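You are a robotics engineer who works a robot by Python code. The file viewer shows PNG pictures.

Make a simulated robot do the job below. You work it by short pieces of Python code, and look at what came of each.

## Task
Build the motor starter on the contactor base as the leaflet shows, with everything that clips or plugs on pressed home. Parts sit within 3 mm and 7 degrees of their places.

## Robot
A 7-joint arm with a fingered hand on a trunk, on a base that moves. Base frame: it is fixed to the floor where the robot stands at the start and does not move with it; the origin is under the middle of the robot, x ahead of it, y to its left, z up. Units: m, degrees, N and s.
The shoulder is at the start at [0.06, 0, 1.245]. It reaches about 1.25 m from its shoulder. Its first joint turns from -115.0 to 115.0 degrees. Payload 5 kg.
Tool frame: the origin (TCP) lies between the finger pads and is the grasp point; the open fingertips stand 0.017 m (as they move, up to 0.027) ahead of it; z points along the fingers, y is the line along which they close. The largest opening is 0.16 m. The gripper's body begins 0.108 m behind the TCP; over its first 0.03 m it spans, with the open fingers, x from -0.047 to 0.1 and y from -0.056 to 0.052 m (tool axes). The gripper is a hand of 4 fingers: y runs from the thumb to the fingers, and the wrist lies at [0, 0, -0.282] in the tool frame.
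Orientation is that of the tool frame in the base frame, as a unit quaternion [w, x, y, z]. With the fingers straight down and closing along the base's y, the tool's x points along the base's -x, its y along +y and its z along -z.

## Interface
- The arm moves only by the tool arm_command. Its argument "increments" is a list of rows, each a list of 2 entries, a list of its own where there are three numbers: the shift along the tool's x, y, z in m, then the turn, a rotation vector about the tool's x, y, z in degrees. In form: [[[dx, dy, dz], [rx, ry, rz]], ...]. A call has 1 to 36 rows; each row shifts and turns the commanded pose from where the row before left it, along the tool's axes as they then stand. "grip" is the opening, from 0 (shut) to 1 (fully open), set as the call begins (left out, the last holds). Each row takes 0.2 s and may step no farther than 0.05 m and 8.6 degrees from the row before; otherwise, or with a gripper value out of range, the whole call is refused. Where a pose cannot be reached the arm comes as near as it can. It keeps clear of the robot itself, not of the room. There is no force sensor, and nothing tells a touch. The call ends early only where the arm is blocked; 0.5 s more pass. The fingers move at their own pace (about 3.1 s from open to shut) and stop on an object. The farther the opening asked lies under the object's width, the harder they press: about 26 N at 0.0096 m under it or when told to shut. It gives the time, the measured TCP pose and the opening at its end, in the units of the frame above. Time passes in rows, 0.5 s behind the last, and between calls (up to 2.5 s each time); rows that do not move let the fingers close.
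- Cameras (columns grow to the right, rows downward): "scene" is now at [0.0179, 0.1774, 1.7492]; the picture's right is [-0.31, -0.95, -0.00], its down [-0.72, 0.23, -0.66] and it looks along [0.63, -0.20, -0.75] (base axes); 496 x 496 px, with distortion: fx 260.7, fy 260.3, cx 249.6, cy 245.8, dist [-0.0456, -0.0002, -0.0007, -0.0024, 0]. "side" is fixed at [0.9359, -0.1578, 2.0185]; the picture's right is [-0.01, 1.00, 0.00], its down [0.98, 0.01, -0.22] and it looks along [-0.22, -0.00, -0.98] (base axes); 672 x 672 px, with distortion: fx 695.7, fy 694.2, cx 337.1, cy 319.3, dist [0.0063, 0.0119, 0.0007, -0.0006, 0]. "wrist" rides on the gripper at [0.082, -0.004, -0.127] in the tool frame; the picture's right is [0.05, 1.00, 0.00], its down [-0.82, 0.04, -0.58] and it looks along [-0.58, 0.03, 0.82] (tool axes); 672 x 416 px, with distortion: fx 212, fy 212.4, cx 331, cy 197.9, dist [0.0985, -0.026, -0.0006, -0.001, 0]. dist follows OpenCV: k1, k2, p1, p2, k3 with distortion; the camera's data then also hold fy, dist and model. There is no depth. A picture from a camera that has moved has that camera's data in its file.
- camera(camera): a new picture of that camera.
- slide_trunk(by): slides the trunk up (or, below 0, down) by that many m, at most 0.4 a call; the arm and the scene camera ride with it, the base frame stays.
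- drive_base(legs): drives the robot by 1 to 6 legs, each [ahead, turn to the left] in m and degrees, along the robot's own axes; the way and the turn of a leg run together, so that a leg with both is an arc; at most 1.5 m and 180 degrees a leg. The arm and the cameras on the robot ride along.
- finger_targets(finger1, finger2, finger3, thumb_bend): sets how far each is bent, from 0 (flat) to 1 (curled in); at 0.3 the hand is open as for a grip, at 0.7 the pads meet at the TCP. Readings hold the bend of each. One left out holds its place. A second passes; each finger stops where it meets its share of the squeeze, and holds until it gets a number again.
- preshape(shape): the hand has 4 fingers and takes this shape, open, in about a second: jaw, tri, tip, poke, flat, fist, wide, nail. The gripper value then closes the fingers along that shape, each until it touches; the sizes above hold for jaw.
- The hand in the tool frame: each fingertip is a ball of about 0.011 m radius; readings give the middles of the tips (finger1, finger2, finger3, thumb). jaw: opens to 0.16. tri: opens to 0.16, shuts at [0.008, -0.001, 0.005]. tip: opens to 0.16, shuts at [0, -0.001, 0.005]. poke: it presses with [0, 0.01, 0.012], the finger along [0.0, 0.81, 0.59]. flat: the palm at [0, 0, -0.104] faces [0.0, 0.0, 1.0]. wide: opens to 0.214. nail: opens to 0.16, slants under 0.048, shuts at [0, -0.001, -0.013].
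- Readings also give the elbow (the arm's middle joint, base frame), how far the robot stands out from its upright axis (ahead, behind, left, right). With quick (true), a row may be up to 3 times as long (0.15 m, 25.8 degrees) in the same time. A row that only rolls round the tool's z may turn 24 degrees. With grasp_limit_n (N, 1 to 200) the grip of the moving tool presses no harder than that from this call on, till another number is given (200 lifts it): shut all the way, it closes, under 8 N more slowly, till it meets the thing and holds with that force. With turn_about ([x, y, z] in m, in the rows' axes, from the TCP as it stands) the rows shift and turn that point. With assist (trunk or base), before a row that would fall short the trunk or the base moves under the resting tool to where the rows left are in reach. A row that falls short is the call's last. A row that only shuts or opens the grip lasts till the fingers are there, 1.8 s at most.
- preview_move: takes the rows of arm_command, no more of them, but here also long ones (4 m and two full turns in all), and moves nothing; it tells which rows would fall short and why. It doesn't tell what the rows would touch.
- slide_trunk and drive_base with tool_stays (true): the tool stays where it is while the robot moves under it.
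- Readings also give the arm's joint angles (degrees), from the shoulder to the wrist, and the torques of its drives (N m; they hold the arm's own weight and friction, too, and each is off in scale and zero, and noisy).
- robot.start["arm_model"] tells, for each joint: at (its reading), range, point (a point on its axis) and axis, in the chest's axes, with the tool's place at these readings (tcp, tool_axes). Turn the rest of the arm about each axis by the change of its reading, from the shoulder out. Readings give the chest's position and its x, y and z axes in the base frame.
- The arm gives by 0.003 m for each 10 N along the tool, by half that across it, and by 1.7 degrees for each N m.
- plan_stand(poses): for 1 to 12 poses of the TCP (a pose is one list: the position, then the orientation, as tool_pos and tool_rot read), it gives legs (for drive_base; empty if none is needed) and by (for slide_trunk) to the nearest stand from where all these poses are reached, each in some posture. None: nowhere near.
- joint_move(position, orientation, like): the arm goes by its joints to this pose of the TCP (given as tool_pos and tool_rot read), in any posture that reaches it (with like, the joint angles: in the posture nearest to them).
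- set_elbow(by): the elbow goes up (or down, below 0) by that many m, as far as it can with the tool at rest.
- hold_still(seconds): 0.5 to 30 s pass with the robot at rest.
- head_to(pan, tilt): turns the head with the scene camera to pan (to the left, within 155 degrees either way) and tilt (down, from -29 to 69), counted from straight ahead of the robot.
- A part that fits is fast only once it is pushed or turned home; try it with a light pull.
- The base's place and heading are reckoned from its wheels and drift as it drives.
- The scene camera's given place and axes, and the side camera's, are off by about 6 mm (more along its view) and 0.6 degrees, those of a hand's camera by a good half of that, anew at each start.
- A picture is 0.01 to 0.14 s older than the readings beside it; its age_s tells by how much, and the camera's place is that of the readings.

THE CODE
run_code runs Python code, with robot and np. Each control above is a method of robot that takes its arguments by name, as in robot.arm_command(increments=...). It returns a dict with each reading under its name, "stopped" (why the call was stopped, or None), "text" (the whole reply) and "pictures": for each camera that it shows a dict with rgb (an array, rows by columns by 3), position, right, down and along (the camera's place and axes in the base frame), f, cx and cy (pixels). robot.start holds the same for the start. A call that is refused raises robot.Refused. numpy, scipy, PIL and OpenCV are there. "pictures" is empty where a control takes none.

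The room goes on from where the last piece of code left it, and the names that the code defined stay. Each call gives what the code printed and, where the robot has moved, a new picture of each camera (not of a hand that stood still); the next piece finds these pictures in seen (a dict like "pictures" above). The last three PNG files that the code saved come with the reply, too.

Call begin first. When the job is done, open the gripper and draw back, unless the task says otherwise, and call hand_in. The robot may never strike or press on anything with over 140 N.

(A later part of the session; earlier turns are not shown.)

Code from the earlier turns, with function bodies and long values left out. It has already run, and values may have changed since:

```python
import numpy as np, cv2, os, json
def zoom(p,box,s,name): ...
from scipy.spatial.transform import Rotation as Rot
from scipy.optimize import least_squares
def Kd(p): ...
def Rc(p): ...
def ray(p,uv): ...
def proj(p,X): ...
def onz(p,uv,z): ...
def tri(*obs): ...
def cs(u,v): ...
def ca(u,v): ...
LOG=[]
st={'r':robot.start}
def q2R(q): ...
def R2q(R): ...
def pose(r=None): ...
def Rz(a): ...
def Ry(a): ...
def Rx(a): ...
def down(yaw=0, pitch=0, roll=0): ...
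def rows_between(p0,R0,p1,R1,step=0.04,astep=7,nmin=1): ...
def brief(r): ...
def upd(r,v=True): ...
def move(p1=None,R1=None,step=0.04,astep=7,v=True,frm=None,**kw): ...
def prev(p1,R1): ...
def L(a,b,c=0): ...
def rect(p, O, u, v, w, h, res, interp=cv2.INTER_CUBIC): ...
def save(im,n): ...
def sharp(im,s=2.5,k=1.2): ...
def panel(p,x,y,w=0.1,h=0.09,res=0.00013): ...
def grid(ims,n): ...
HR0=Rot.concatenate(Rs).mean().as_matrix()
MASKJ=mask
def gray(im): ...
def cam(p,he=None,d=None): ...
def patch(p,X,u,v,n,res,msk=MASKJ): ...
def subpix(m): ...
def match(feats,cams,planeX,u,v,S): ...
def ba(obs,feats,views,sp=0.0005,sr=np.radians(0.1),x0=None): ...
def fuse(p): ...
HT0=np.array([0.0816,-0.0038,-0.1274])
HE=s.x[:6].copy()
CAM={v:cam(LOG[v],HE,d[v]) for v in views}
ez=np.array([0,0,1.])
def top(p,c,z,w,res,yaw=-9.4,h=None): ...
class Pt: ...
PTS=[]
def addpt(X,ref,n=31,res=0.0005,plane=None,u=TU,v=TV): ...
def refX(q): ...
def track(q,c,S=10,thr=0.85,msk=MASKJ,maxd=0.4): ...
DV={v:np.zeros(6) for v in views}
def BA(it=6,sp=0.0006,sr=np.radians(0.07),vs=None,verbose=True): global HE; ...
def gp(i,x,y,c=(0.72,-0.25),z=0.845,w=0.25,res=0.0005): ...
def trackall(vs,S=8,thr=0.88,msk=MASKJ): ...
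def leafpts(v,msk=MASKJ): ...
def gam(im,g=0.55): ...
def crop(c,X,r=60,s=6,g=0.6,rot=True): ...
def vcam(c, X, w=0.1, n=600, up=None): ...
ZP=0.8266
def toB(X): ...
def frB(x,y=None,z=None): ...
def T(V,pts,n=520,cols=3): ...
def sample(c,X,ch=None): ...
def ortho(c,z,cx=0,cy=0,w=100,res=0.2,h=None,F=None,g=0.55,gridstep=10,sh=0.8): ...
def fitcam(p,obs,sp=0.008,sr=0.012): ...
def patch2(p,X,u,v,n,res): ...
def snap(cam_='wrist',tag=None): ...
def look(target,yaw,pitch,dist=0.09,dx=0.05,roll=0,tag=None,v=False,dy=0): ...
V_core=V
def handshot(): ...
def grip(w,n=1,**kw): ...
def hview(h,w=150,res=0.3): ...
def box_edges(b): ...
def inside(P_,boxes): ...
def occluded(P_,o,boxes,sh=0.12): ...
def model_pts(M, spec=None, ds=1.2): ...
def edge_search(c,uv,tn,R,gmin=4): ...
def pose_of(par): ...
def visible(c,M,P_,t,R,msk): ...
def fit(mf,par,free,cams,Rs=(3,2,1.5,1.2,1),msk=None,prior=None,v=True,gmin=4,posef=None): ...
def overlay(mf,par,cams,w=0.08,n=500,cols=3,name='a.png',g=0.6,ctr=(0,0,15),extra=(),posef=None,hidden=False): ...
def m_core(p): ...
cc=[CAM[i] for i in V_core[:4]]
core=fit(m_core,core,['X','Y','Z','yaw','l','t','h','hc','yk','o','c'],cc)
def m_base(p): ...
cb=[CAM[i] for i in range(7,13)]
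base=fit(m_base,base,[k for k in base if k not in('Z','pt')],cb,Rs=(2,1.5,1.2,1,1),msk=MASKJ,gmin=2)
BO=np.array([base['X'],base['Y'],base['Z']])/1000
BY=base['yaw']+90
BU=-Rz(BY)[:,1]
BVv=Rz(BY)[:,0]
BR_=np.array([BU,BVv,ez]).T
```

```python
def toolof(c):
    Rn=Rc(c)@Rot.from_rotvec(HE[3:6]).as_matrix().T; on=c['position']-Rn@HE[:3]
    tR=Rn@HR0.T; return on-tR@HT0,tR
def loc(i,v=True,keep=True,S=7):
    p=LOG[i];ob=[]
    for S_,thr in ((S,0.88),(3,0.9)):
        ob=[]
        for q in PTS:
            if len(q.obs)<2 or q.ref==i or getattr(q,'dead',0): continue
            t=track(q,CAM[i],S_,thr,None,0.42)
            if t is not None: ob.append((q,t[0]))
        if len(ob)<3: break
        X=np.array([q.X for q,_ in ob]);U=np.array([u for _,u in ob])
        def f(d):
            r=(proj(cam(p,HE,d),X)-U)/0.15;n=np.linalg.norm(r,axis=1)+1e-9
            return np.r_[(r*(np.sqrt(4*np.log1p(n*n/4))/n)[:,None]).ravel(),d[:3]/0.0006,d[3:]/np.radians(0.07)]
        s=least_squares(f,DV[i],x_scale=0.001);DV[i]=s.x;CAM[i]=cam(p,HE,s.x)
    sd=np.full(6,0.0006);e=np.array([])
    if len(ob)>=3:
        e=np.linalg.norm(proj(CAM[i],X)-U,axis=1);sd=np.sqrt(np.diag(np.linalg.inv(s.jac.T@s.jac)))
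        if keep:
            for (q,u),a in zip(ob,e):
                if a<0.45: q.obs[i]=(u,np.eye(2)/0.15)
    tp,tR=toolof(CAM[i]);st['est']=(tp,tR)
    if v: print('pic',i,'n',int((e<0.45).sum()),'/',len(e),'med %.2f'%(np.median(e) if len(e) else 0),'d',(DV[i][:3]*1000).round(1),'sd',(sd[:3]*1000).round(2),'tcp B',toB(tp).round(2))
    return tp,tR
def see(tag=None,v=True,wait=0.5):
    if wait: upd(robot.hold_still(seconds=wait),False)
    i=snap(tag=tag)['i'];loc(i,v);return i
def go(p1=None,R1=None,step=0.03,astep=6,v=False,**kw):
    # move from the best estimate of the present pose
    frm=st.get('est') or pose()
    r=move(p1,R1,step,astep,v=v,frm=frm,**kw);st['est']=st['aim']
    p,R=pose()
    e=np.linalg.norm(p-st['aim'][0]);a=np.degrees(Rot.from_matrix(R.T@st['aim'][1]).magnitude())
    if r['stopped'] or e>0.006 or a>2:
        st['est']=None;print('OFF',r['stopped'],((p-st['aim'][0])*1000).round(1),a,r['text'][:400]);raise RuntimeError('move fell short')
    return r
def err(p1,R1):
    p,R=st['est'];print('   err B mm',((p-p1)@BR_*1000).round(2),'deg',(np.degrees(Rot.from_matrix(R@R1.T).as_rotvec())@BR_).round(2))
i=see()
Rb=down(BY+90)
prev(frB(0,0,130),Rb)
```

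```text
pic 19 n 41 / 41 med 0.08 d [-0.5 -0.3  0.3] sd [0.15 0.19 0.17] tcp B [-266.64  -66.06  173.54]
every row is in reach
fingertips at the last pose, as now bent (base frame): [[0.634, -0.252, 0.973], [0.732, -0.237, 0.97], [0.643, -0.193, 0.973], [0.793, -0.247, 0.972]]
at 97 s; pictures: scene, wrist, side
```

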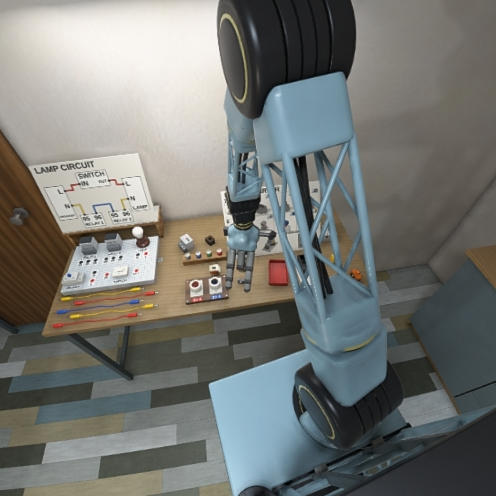

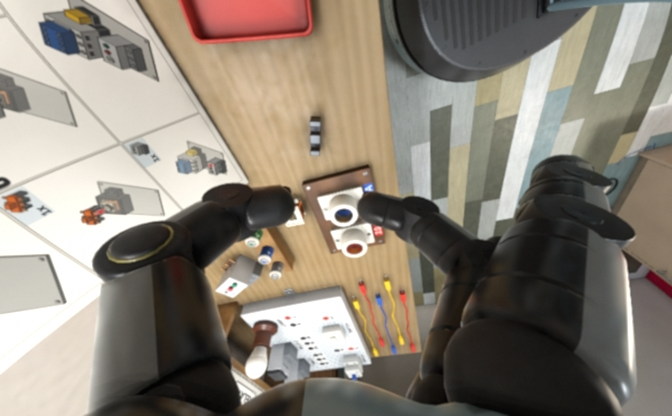

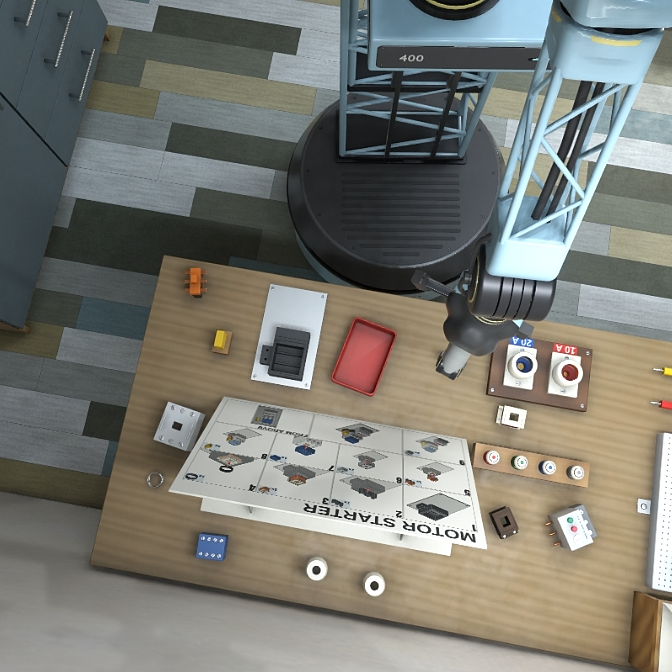

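```python
go(frB(0,0,130),Rb,v=True);see();err(frB(0,0,130),Rb)
DR=[]
for t in [(0,0,90),(0,0,70),(0,0,60),(0,0,60),(0,0,58),(0,0,56),(0.5,0.5,56),(0,0,56),(0,0,52)]:
    go(frB(*t),Rb);DR.append(see());err(frB(*t),Rb)
print(st['r']['joint angles'])
_=overlay(m_base,base,[CAM[DR[0]],CAM[DR[-1]]],w=0.11,n=700,g=0.5)
```

```text
t 99.4 pos [ 0.7627 -0.2432  0.9576] z [-0.    -0.003 -1.   ] yaw 80.9 w 0.0383 stop None q [49.4, 39.9, 30.6, 116.1, -36.2, 33.6, -164.5]
  err mm [ 1.6 -1.3  1. ] deg [-0.16  0.01  0.01]
pic 20 n 52 / 54 med 0.09 d [1.3 1.  1. ] sd [0.06 0.05 0.06] tcp B [ -0.08   1.47 131.41]
   err B mm [-0.08  1.47  1.41] deg [ 0.03 -0.05  0.04]
pic 21 n 42 / 44 med 0.12 d [-0.3  1.4 -0.4] sd [0.07 0.04 0.06] tcp B [-1.17  0.1  89.56]
   err B mm [-1.17  0.1  -0.44] deg [-0.11  0.06  0.05]
pic 22 n 42 / 44 med 0.12 d [-0.4  1.1  0.8] sd [0.05 0.04 0.05] tcp B [ 0.61  0.64 69.71]
   err B mm [ 0.61  0.64 -0.29] deg [-0.07  0.04  0.02]
pic 23 n 42 / 44 med 0.15 d [0.9 0.8 0.5] sd [0.05 0.03 0.05] tcp B [-0.88 -0.63 60.97]
   err B mm [-0.88 -0.63  0.97] deg [-0.09  0.04  0.03]
pic 24 n 43 / 46 med 0.12 d [-0.5  0.2 -0.8] sd [0.05 0.03 0.04] tcp B [ 0.54  0.38 59.62]
   err B mm [ 0.54  0.38 -0.38] deg [-0.1   0.05  0.03]
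pic 25 n 38 / 42 med 0.13 d [0.6 0.3 0. ] sd [0.05 0.03 0.05] tcp B [ 0.43 -0.44 57.49]
   err B mm [ 0.43 -0.44 -0.51] deg [ 0.39 -0.03  0.03]
pic 26 n 38 / 40 med 0.13 d [-0.3  0.9 -0. ] sd [0.04 0.03 0.04] tcp B [-0.52  0.11 56.23]
   err B mm [-0.52  0.11  0.23] deg [-0.11  0.04  0.03]
pic 27 n 37 / 40 med 0.15 d [0.7 0.5 0.2] sd [0.04 0.03 0.04] tcp B [ 0.59  0.15 55.96]
   err B mm [ 0.09 -0.35 -0.04] deg [-0.11  0.05  0.02]
pic 28 n 38 / 40 med 0.15 d [0.6 0.5 0.2] sd [0.04 0.03 0.04] tcp B [ 0.56  0.14 55.99]
   err B mm [ 0.56  0.14 -0.01] deg [-0.11  0.04  0.02]
pic 29 n 34 / 35 med 0.12 d [-0.2  0.2 -0.2] sd [0.05 0.03 0.04] tcp B [-0.45  0.49 51.88]
   err B mm [-0.45  0.49 -0.12] deg [ 0.4  -0.03  0.01]
[46.5, 47.4, 26.6, 115.6, -45.8, 27.2, -156.3]
at 109 s; pictures: scene, wrist, side, a.png
```

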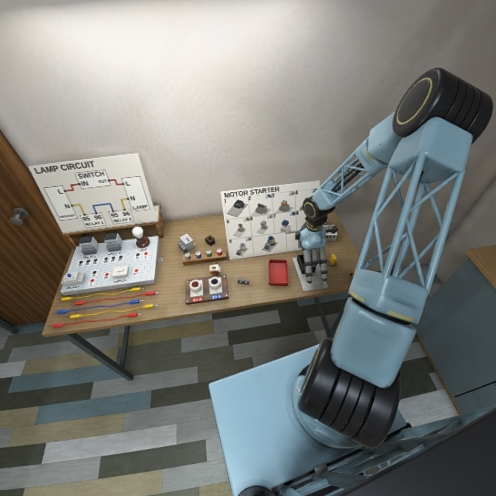

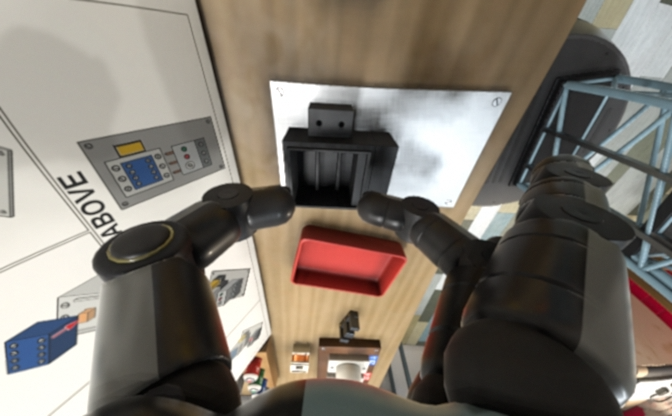

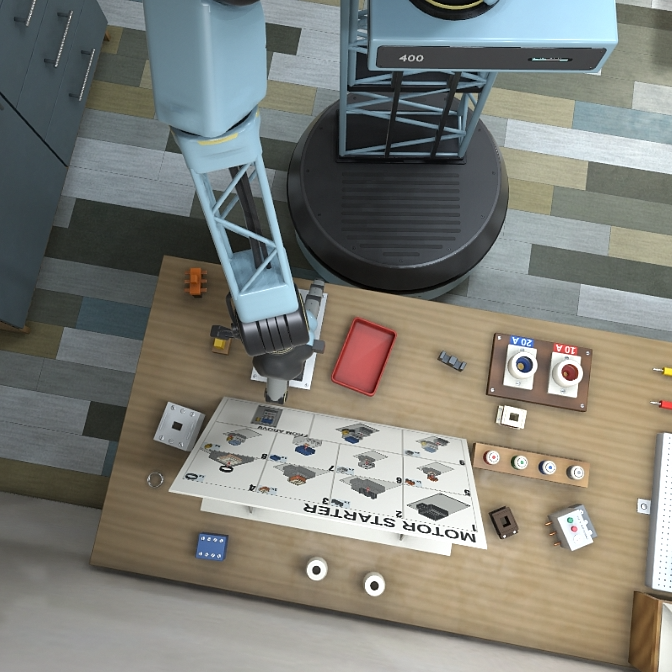

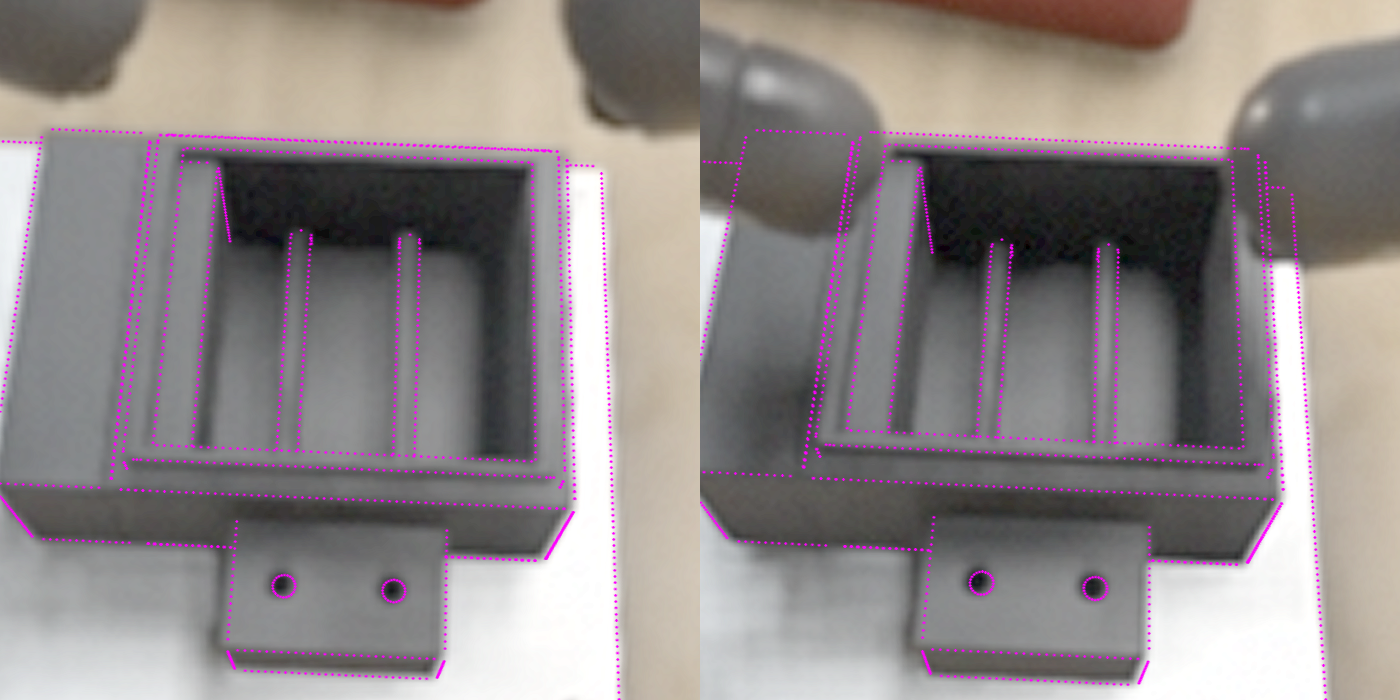

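```python
BA(3,verbose=False)
def tipmask(p,tips=None,extra=0):
    # rough silhouette of the two pinching fingers for the present opening
    c=CAM[p];tp,tR=toolof(c);tips=np.array(tips or LOG[p]['tips']);m=np.full((416,672),255,np.uint8)
    for k,r,sg in((1,0.0125,1),(3,0.0145,-1),(0,0.0125,1),(2,0.0125,1)):
        a=tips[k]
        if k in(0,2) and a[1]>0.11: chain=[a,np.array([a[0],0.04,-0.1])]
        elif a[2]<-0.008: chain=[a,a+[0,sg*0.027,-0.006],a+[0,sg*0.047,-0.04],np.array([a[0],sg*0.035,-0.1])]
        else: chain=[a,a+[0,sg*0.017,-0.018],a+[0,sg*0.038,-0.053],np.array([a[0],sg*0.035,-0.1])]
        for A,B in zip(chain[:-1],chain[1:]):
            for t in np.linspace(0,1,12):
                X=tp+tR@(A+(B-A)*t);cc=(X-c['position'])@Rc(c)
                if np.hypot(cc[0],cc[1])>1.6*cc[2]: continue
                uv=proj(c,X);cv2.circle(m,(int(uv[0]),int(uv[1])),int(212*(r+extra+(0.002 if A is not a else 0))/cc[2]*1.05+1),0,-1)
    c['mask']=m;return c
cb=[dict(CAM[i],mask=MASKJ) for i in range(7,13)]+[tipmask(i) for i in (20,21,22,23,29)]
base=fit(m_base,base,[k for k in base if k not in('Z','pt','fl')],cb,Rs=(2,1.5,1.2,1),gmin=2)
BO=np.array([base['X'],base['Y'],base['Z']])/1000;BY=base['yaw']+90;BU=-Rz(BY)[:,1];BVv=Rz(BY)[:,0];BR_=np.array([BU,BVv,ez]).T
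st['est']=toolof(CAM[29])
go(frB(0,0,120),Rb)
go([0.758,0.042,0.93],down(62.7));i1=see()
go([0.758,0.042,0.885],down(62.7));i2=see()
loc(17);loc(18);st['est']=toolof(CAM[i2])
cc=[CAM[17],CAM[18],tipmask(i1),tipmask(i2)]
core2=dict(core,X=759,Y=41)
core2=fit(m_core,core2,['X','Y','yaw'],cc,Rs=(6,5,4,3,2))
core2=fit(m_core,core2,['X','Y','Z','yaw','l','t','h','hc','yk','o','c'],cc,Rs=(2,1.5,1.2,1))
_=overlay(m_core,core2,cc,cols=2,w=0.07,n=600)
```

```text
he [ 2.52 -4.03  3.36] [0.267 0.319 0.083] sd [0.19 0.34 0.29] [0.022 0.035 0.029] step 0.0001281511687915853
X=760.79(0.01) Y=-242.19(0.01) yaw=-99.11(0.01) a=23.66(0.02) b=26.85(0.03) w=28.71(0.01) d=32.40(0.02) H=29.96(0.06) Hl=34.05(0.05) la=25.39(0.03) lb=31.69(0.03) sy=21.09(0.03) sz=30.47(0.09) r0=8.05(0.04) r1=10.33(0.03) rz=9.15(0.11) fy=48.76(0.03) fz=30.04(0.06) kx=47.76(0.03) ky=15.68(0.04) kz=18.08(0.08) px0=-44.05(0.03) px1=59.29(0.02) py0=-128.38(0.03) py1=44.00(0.03) hx=38.43(0.04) hy=8.02(0.03) hr=1.67(0.02) jx=16.94(0.14) jz=14.23(0.13) jr=4.59(0.08)
  res [(1156, 0.26), (1174, 0.24), (1348, 0.36), (1527, 0.22), (1476, 0.23), (1602, 0.22), (1638, 0.18), (1587, 0.19), (1457, 0.2), (1368, 0.22), (1266, 0.24)]
pic 30 n 21 / 21 med 0.13 d [-0.2 -0.3  0.3] sd [0.11 0.17 0.17] tcp B [-280.54  -47.69  103.03]
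pic 31 n 11 / 11 med 0.13 d [-0.1 -0.3 -0.7] sd [0.16 0.16 0.2 ] tcp B [-280.06  -48.17   58.47]
pic 17 n 17 / 18 med 0.15 d [ 0.5 -1.   0.2] sd [0.19 0.18 0.23] tcp B [-230.25  -93.49   79.66]
pic 18 n 18 / 18 med 0.09 d [-0.6 -0.1  0.5] sd [0.15 0.13 0.25] tcp B [-229.53  -95.35   80.95]
X=759.82(0.03) Y=38.93(0.03) yaw=61.88(0.10)
  res [(295, 0.49), (180, 0.42), (209, 0.23), (222, 0.26)]
X=759.65(0.03) Y=38.73(0.03) Z=821.74(0.15) yaw=62.01(0.11) l=45.19(0.07) t=12.98(0.06) h=25.33(0.21) hc=25.03(0.22) yk=7.03(0.25) o=6.46(0.07) c=11.27(0.11)
  res [(291, 0.21), (179, 0.36), (210, 0.18), (220, 0.17)]
at 115 s; pictures: scene, wrist, side, a.png
```

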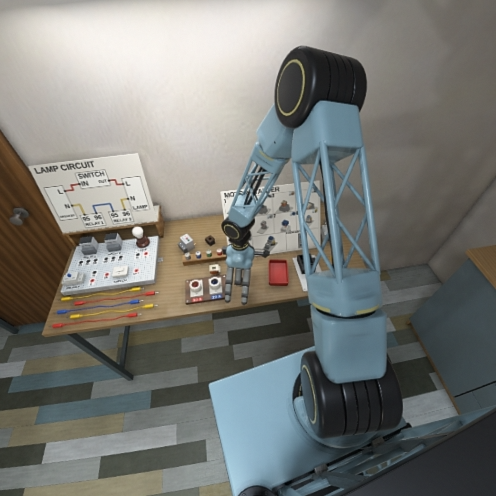

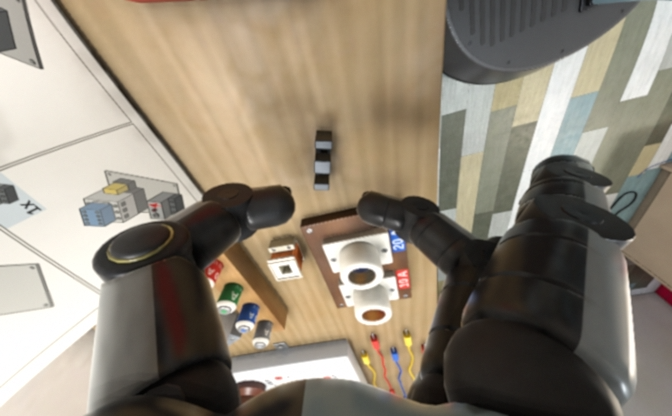

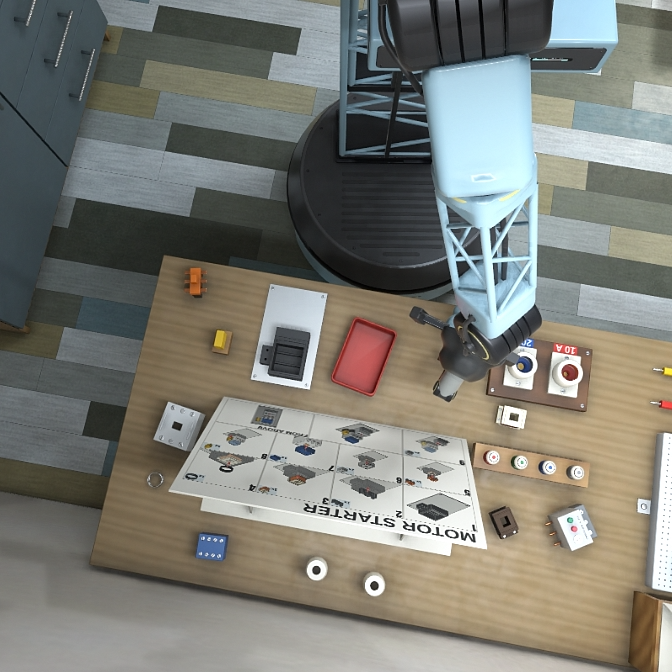

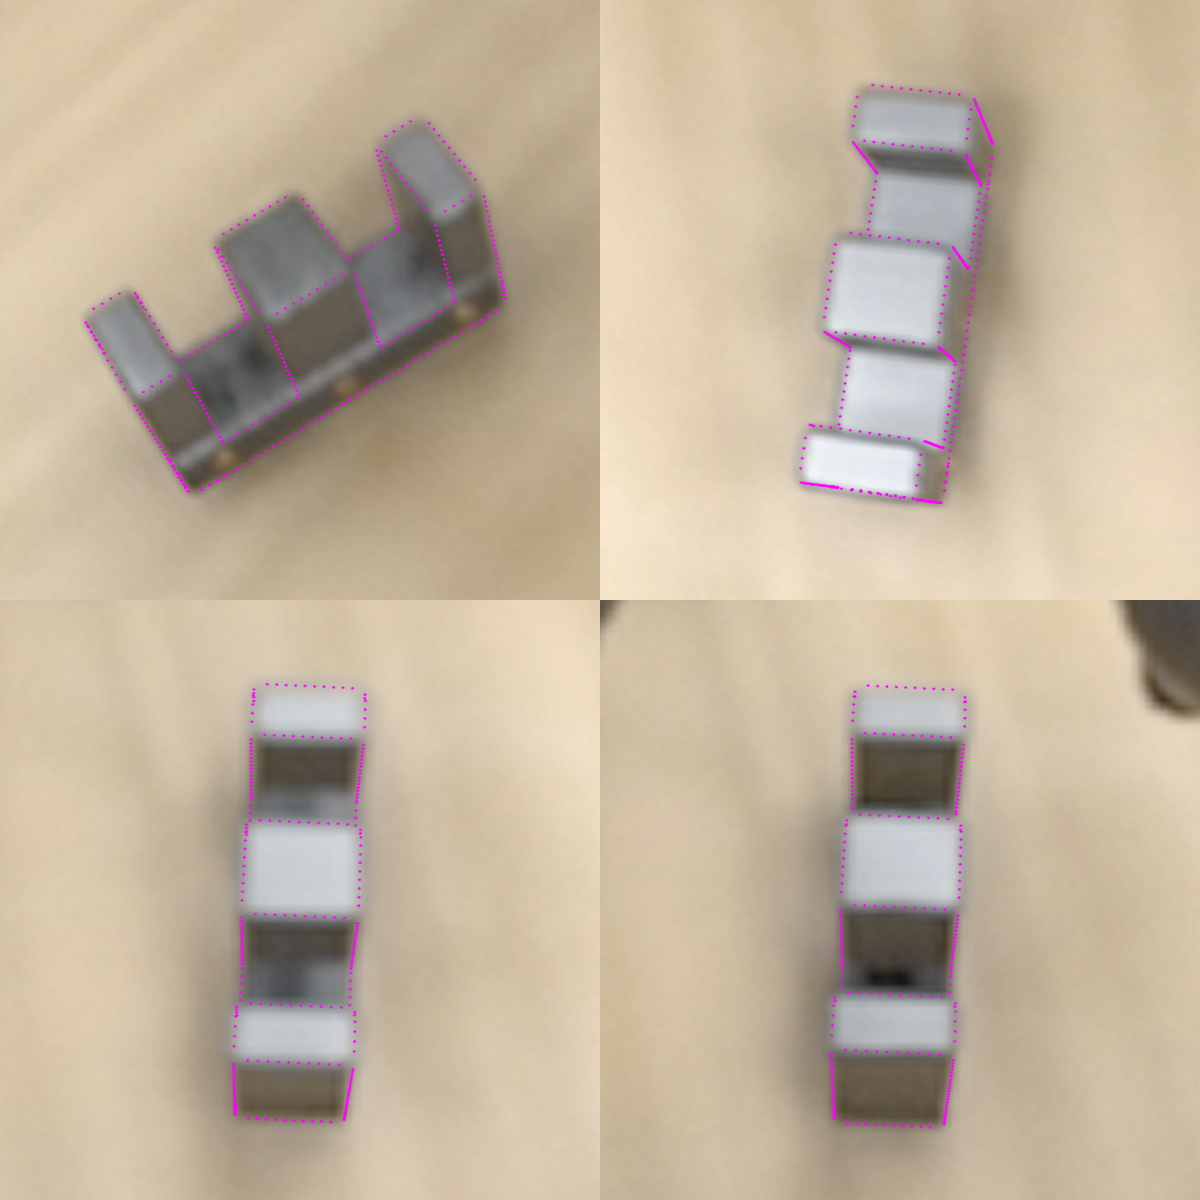

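```python
def servo(p1,R1,tol=0.4,n=4,gain=0.6,v=True,**kw):
    go(p1,R1,**kw)
    for k in range(n):
        i=see(v=False);p,R=st['est'];e=(p1-p)
        if v: print('pic',i,end='');err(p1,R1)
        if np.abs(e@BR_).max()*1000<tol or k==n-1: break
        go(p+gain*e,Rot.from_rotvec(gain*Rot.from_matrix(R1@R.T).as_rotvec()).as_matrix()@R)
    return i
def intool(par,i):
    t,R=pose_of(par);tp,tR=toolof(CAM[i]);return tR.T@(t-tp),tR.T@R
grip(0.022,6)
Rg=down(core2['yaw']);pg=np.array([core2['X'],core2['Y'],842.1])/1000+Rg[:,1]*0.0006
i=servo(pg+[0,0,0.012],Rg)
c=tipmask(i);t_=fit(m_core,core2,['X','Y','yaw'],[c],Rs=(2,1.5,1))
i=servo(pg,Rg,step=0.004,n=3)
c=tipmask(i);t_=fit(m_core,core2,['X','Y','yaw'],[c],Rs=(2,1.5,1))
print(intool(t_,i),st['r']['fingertips'])
_=overlay(m_core,t_,[CAM[i-1],c],cols=2,w=0.07,n=750,g=0.45,ctr=(0,0,22))
```

```text
w 0.0212 [[0.0302, 0.1241, -0.0138], [0.0004, 0.0211, -0.0122], [-0.0286, 0.124, -0.0148], [0.0001, -0.0241, -0.0134]] None
pic 32   err B mm [ 0.26  0.42 -0.25] deg [ 0.13 -0.14  0.32]
pic 33   err B mm [ 0.36  0.5  -0.38] deg [ 0.11 -0.12 -0.13]
pic 34   err B mm [ 0.35  0.5  -0.36] deg [ 0.11 -0.11 -0.13]
pic 35   err B mm [ 0.35  0.49 -0.36] deg [ 0.11 -0.11 -0.13]
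X=759.81(0.05) Y=38.45(0.06) yaw=62.17(0.16)
  res [(202, 0.17)]
pic 36   err B mm [-0.65  0.05  0.73] deg [0.08 0.37 0.28]
pic 37   err B mm [-0.43 -0.5  -0.54] deg [-0.34  0.09  0.04]
pic 38   err B mm [ 0.25 -0.32  0.1 ] deg [-0.29  0.11 -0.02]
X=759.98(0.06) Y=38.56(0.06) yaw=62.11(0.17)
  res [(200, 0.27)]
(array([-0.0003, -0.0013,  0.0205]), array([[-1.    ,  0.0022, -0.0002],
       [ 0.0022,  1.    ,  0.0054],
       [ 0.0002,  0.0054, -1.    ]])) [[0.0302, 0.1241, -0.0138], [0.0004, 0.0211, -0.0122], [-0.0286, 0.124, -0.0148], [0.0001, -0.0241, -0.0134]]
at 124 s; pictures: scene, wrist, side, a.png
```

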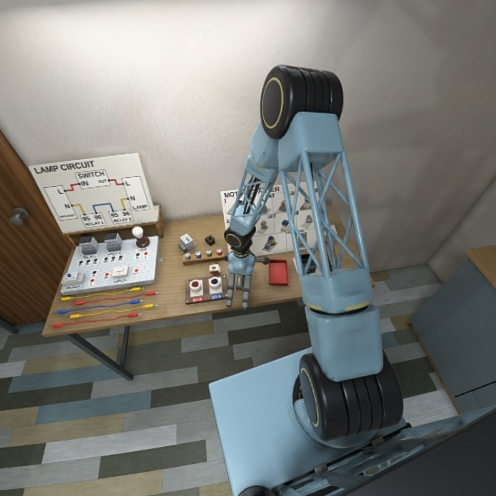

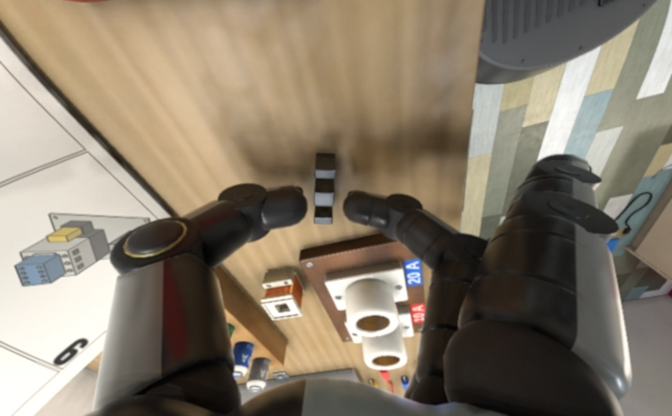

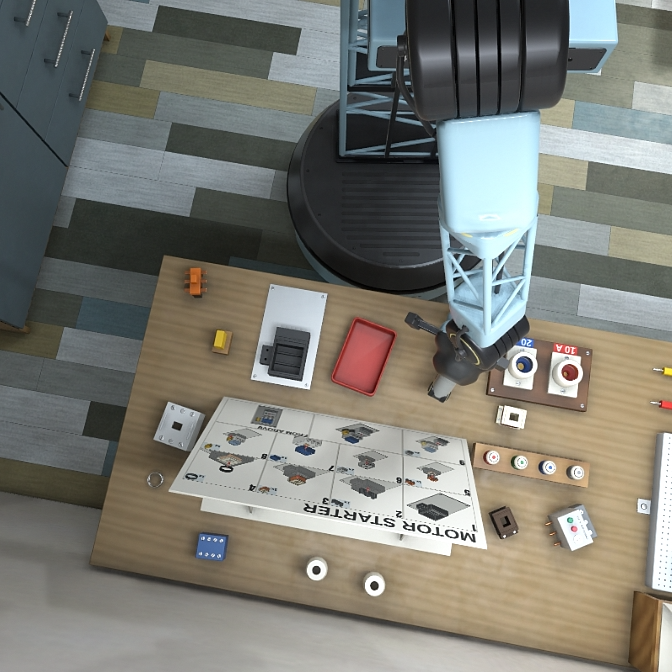

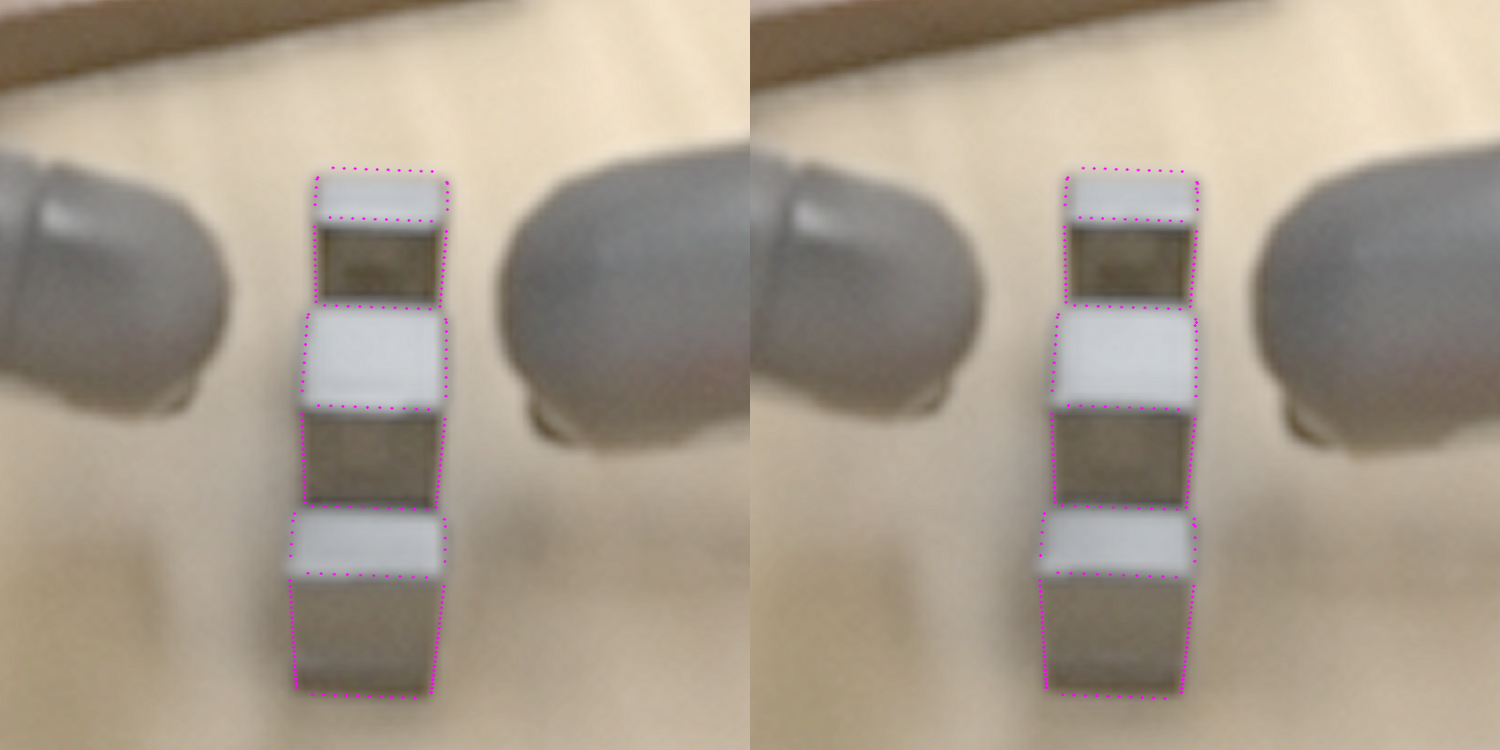

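```python
p,R=st['est'];go(p-R[:,1]*0.0011,R)
i0=see()
grip(0.0,10,grasp_limit_n=5)
i=see();print(st['r']['gripper_width'],st['r']['fingertips'])
c=tipmask(i);t_=fit(m_core,core2,['X','Y','yaw','rx'],[c],Rs=(2,1.5,1))
_=overlay(m_core,t_,[CAM[i0],c],cols=2,w=0.07,n=750,g=0.45,ctr=(0,0,22))
```

```text
pic 39 n 5 / 6 med 0.10 d [-0.   0.  -0.4] sd [0.2  0.14 0.21] tcp B [-276.93  -44.98   15.45]
w 0.0041 [[0.0296, 0.1002, 0.0021], [-0.0009, 0.0126, -0.0107], [-0.0296, 0.1011, 0.0016], [0.0, -0.0166, -0.013]] None
pic 40 n 6 / 8 med 0.24 d [-0.2 -0.  -0.3] sd [0.19 0.14 0.2 ] tcp B [-276.83  -45.14   15.51]
0.0041 [[0.0296, 0.1002, 0.0021], [-0.0009, 0.0126, -0.0107], [-0.0296, 0.1011, 0.0016], [0.0, -0.0166, -0.013]]
Traceback (most recent call last):
  File "code29", line 6, in <module>
    c=tipmask(i);t_=fit(m_core,core2,['X','Y','yaw','rx'],[c],Rs=(2,1.5,1))
                    ~~~^^^^^^^^^^^^^^^^^^^^^^^^^^^^^^^^^^^^^^^^^^^^^^^^^^^^
  File "code22", line 76, in fit
    s=least_squares(f,[par[k] for k in free],max_nfev=12,diff_step=None,x_scale=1.0)
                       ~~~^^^
KeyError: 'rx'
at 129 s; pictures: scene, wrist, side
```

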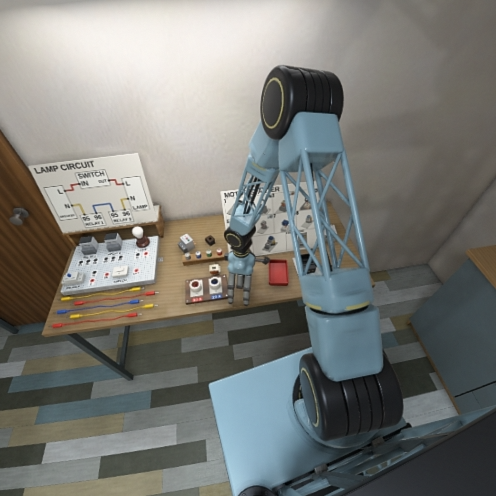

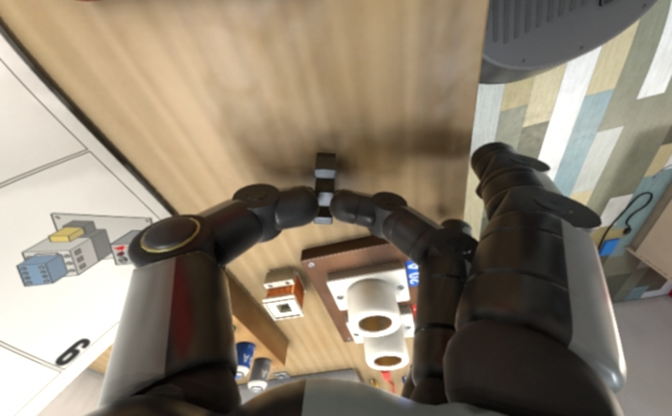

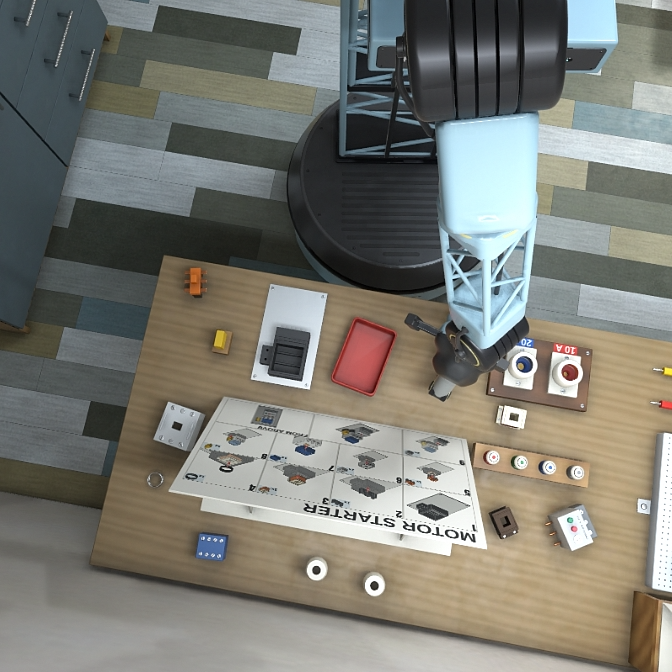

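```python
core2.update(rx=0,ry=0)
ia=i
p,R=st['est'];go(p+[0,0,0.005],R,step=0.002)
i=see();print(st['r']['gripper_width'],st['r']['fingertips'])
c=tipmask(i);t_=fit(m_core,dict(core2,Z=core2['Z']+5),['X','Y','Z','yaw','rx','ry'],[c],Rs=(3,2,1.5,1))
_=overlay(m_core,t_,[CAM[ia],c],cols=2,w=0.07,n=750,g=0.45,ctr=(0,0,22))
```

```text
pic 41 n 7 / 7 med 0.09 d [-0.2 -0.1 -0.3] sd [0.17 0.14 0.2 ] tcp B [-276.23  -45.03   19.85]
0.0037 [[0.0296, 0.1002, 0.0021], [0.0002, 0.0113, -0.0111], [-0.0296, 0.1011, 0.0016], [0.0, -0.0166, -0.013]]
X=760.01(0.15) Y=37.68(0.23) Z=825.97(0.40) yaw=62.70(0.32) rx=3.67(0.43) ry=0.25(0.31)
  res [(160, 0.2)]
at 130 s; pictures: scene, wrist, side, a.png
```

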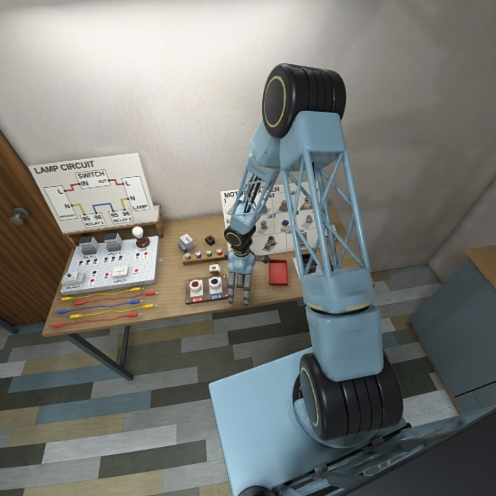

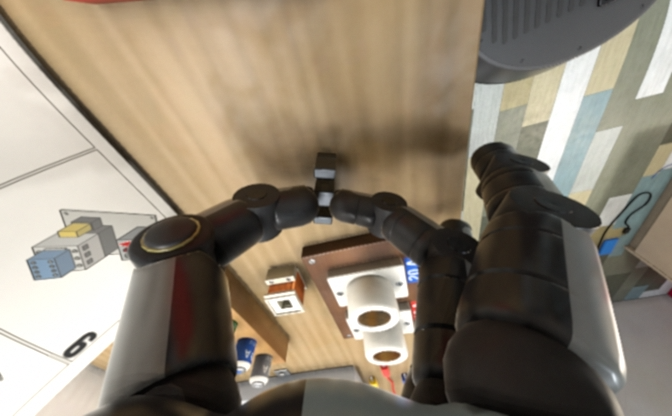

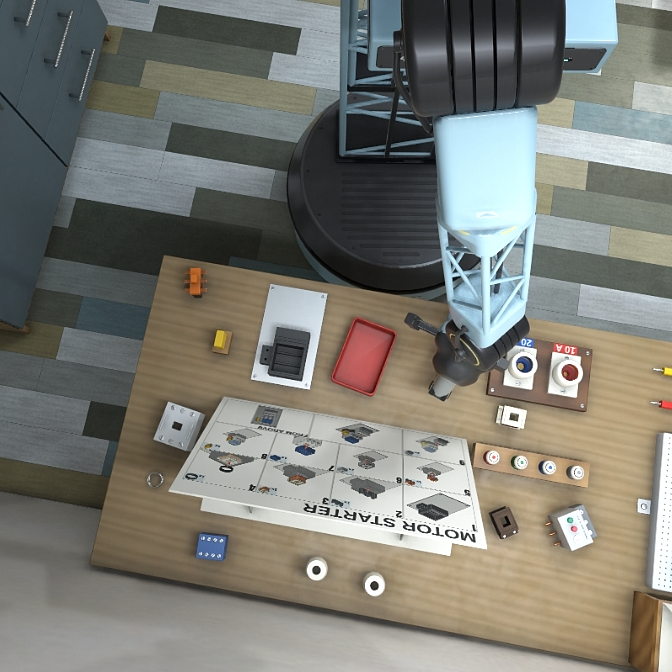

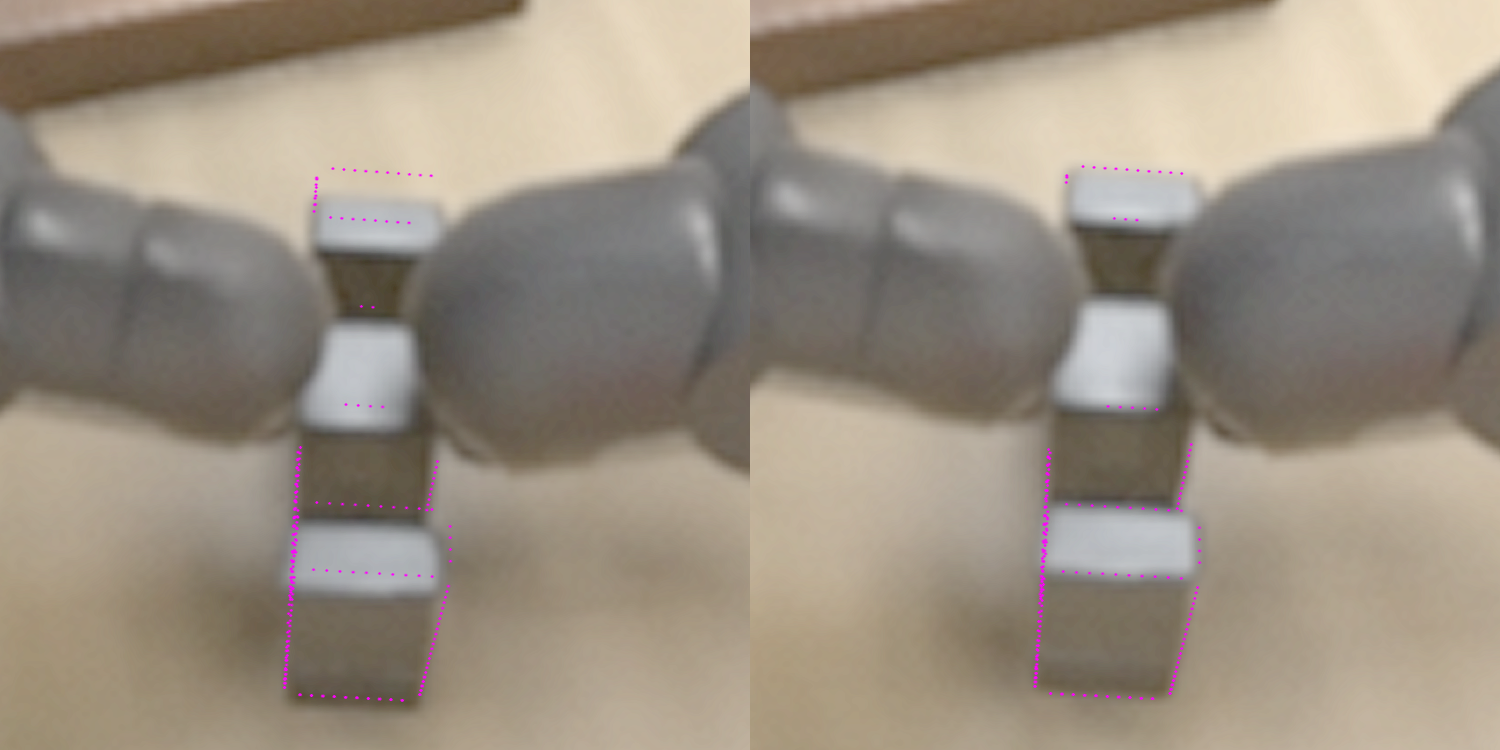

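```python
def held(mf,par,Th,i,free=('X','Y','Z','yaw','rx','ry'),prior=None,Rs=(2,1.5,1),v=True,extra=0):
    # predict the part from its pose in the tool frame, refit it, return the new one
    tp,tR=toolof(CAM[i]);t=tp+tR@Th[0];R=tR@Th[1];a=Rot.from_matrix(R).as_euler('ZXY',degrees=True)
    q=dict(par,X=t[0]*1000,Y=t[1]*1000,Z=t[2]*1000,yaw=a[0],rx=a[1],ry=a[2])
    q=fit(mf,q,list(free),[tipmask(i,extra=extra)],Rs=Rs,prior=prior,v=v);T2=intool(q,i)
    print('  in tool',(T2[0]*1000).round(2),'moved',((T2[0]-Th[0])*1000).round(2),np.degrees(Rot.from_matrix(T2[1]@Th[1].T).as_rotvec()).round(2),'w',st['r']['gripper_width'])
    return q,T2
Th=intool(t_,i);print(Th)
p,R=st['est']
for d in [(0,0,0.004),(0.015,0,0.004),(-0.015,0.015,0.004),(0,-0.015,0.004),(0,0,0.004)]: go(p+d,R,step=0.015)
upd(robot.hold_still(seconds=10),False)
i=see();t_,Th2=held(m_core,core2,Th,i,extra=-0.001)
_=overlay(m_core,t_,[CAM[i]],cols=2,w=0.07,n=750,g=0.45,ctr=(0,0,22))
```

```text
(array([-0.    , -0.0001,  0.0205]), array([[-0.9999,  0.0117, -0.0041],
       [ 0.0119,  0.9983, -0.0572],
       [ 0.0034, -0.0573, -0.9984]]))
pic 42 n 10 / 10 med 0.19 d [ 0.4 -0.8  0.1] sd [0.16 0.14 0.2 ] tcp B [-277.32  -45.03   24.58]
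X=760.40(0.16) Y=38.56(0.26) Z=830.72(0.41) yaw=62.40(0.25) rx=2.51(0.38) ry=0.32(0.34)
  res [(191, 0.19)]
  in tool [ 0.1  -0.23 20.46] moved [ 0.11 -0.12 -0.01] [0.72 0.14 0.22] w 0.0037
at 144 s; pictures: scene, wrist, side, a.png
```

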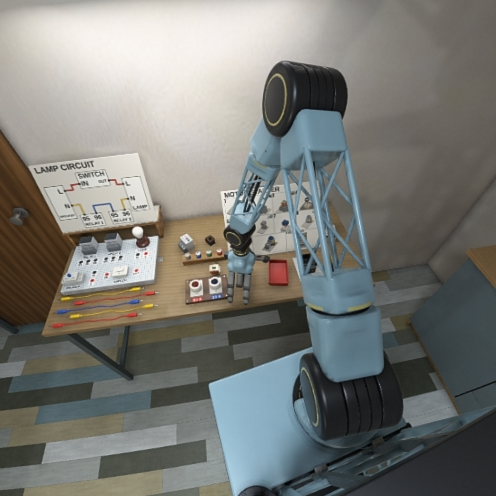

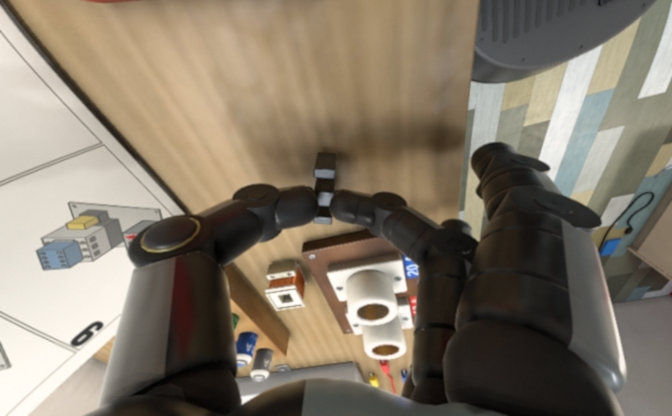

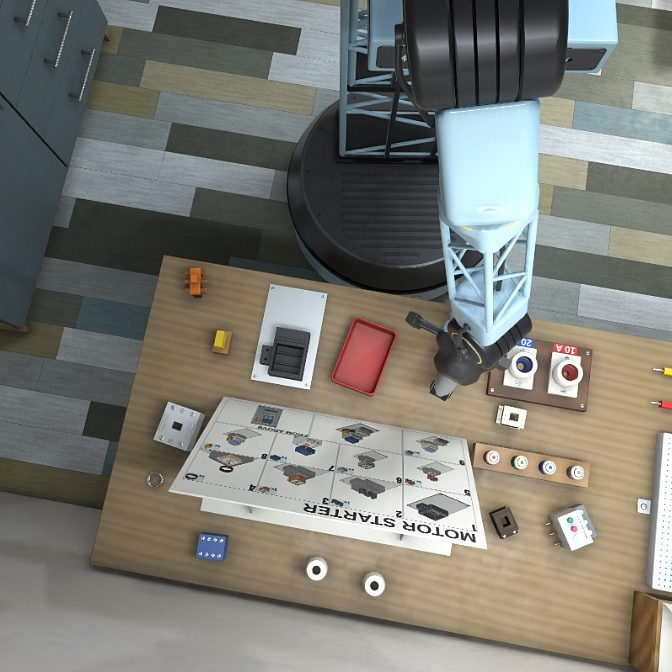

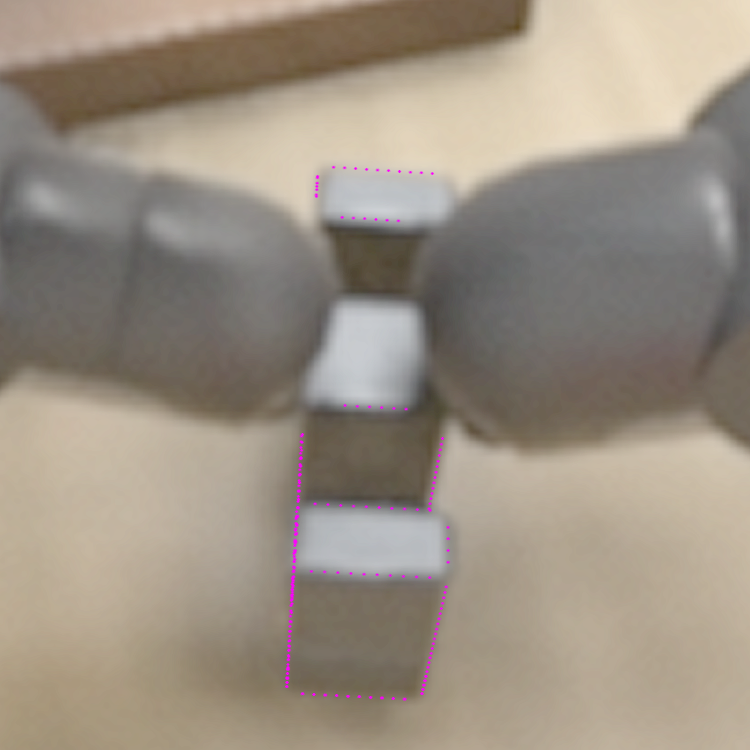

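```python
Th=Th2
def tool_for(Th,posB,yaw=0,rx=0,ry=0):
    # tool pose that puts the held part's origin at posB, turned by yaw from the base's own axes
    Rp=BR_@Rz(yaw)@Rx(rx)@Ry(ry);tR=Rp@Th[1].T;return frB(*posB)-tR@Th[0],tR
def partB(par):
    t,R=pose_of(par);a=Rot.from_matrix(BR_.T@R).as_euler('ZXY',degrees=True);print('  part in B',toB(t).round(2),'yaw,rx,ry',a.round(2));return toB(t),a
p,R=st['est'];go([p[0],p[1],ZP+0.075],R,step=0.01)
p1,R1=tool_for(Th,(0,0,52),180,1.0)
go(p1,R1,step=0.015,astep=2,v=True)
i=see();t_,Th2=held(m_core,core2,Th,i,extra=-0.001);partB(t_)
p1,R1=tool_for(Th,(0,0,38),180,1.0)
i=servo(p1,R1,step=0.005)
t_,Th2=held(m_core,core2,Th,i,extra=-0.001);partB(t_)
_=overlay(m_core,t_,[CAM[i]],w=0.1,n=900,g=0.45,ctr=(0,0,5),extra=[(m_base,base,(0,255,0))])
```

```text
t 149.9 pos [ 0.7596 -0.2419  0.9   ] z [ 0.025  0.005 -1.   ] yaw 80.2 w 0.005 stop None q [49.3, 45.5, 29.4, 116.9, -45.7, 27.9, -156.1]
  err mm [-0.4  0.2  1. ] deg [ 0.2   0.19 -0.26]
pic 43 n 43 / 46 med 0.07 d [-0.5 -0.4  0.3] sd [0.04 0.03 0.05] tcp B [-0.06 -1.62 73.22]
X=759.70(0.13) Y=-241.59(0.26) Z=879.66(0.37) yaw=78.81(0.29) rx=3.53(0.50) ry=0.17(0.33)
  res [(167, 0.33)]
  in tool [-0.2   0.05 20.16] moved [-0.3   0.28 -0.3 ] [-2.33  0.31  1.79] w 0.0051
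  part in B [-0.42 -1.18 53.06] yaw,rx,ry [177.92   3.53   0.17]
pic 44   err B mm [ 0.34  0.37 -0.07] deg [ 0.18 -0.44  0.22]
X=760.52(0.17) Y=-242.40(0.25) Z=864.50(0.37) yaw=81.13(0.29) rx=5.61(0.45) ry=0.30(0.33)
  res [(166, 0.26)]
  in tool [-0.14  0.44 20.47] moved [-0.25  0.67  0.01] [-4.78 -0.1  -0.02] w 0.0036
  part in B [ 0.24 -0.23 37.9 ] yaw,rx,ry [-179.77    5.61    0.3 ]
at 152 s; pictures: scene, wrist, side, a.png
```

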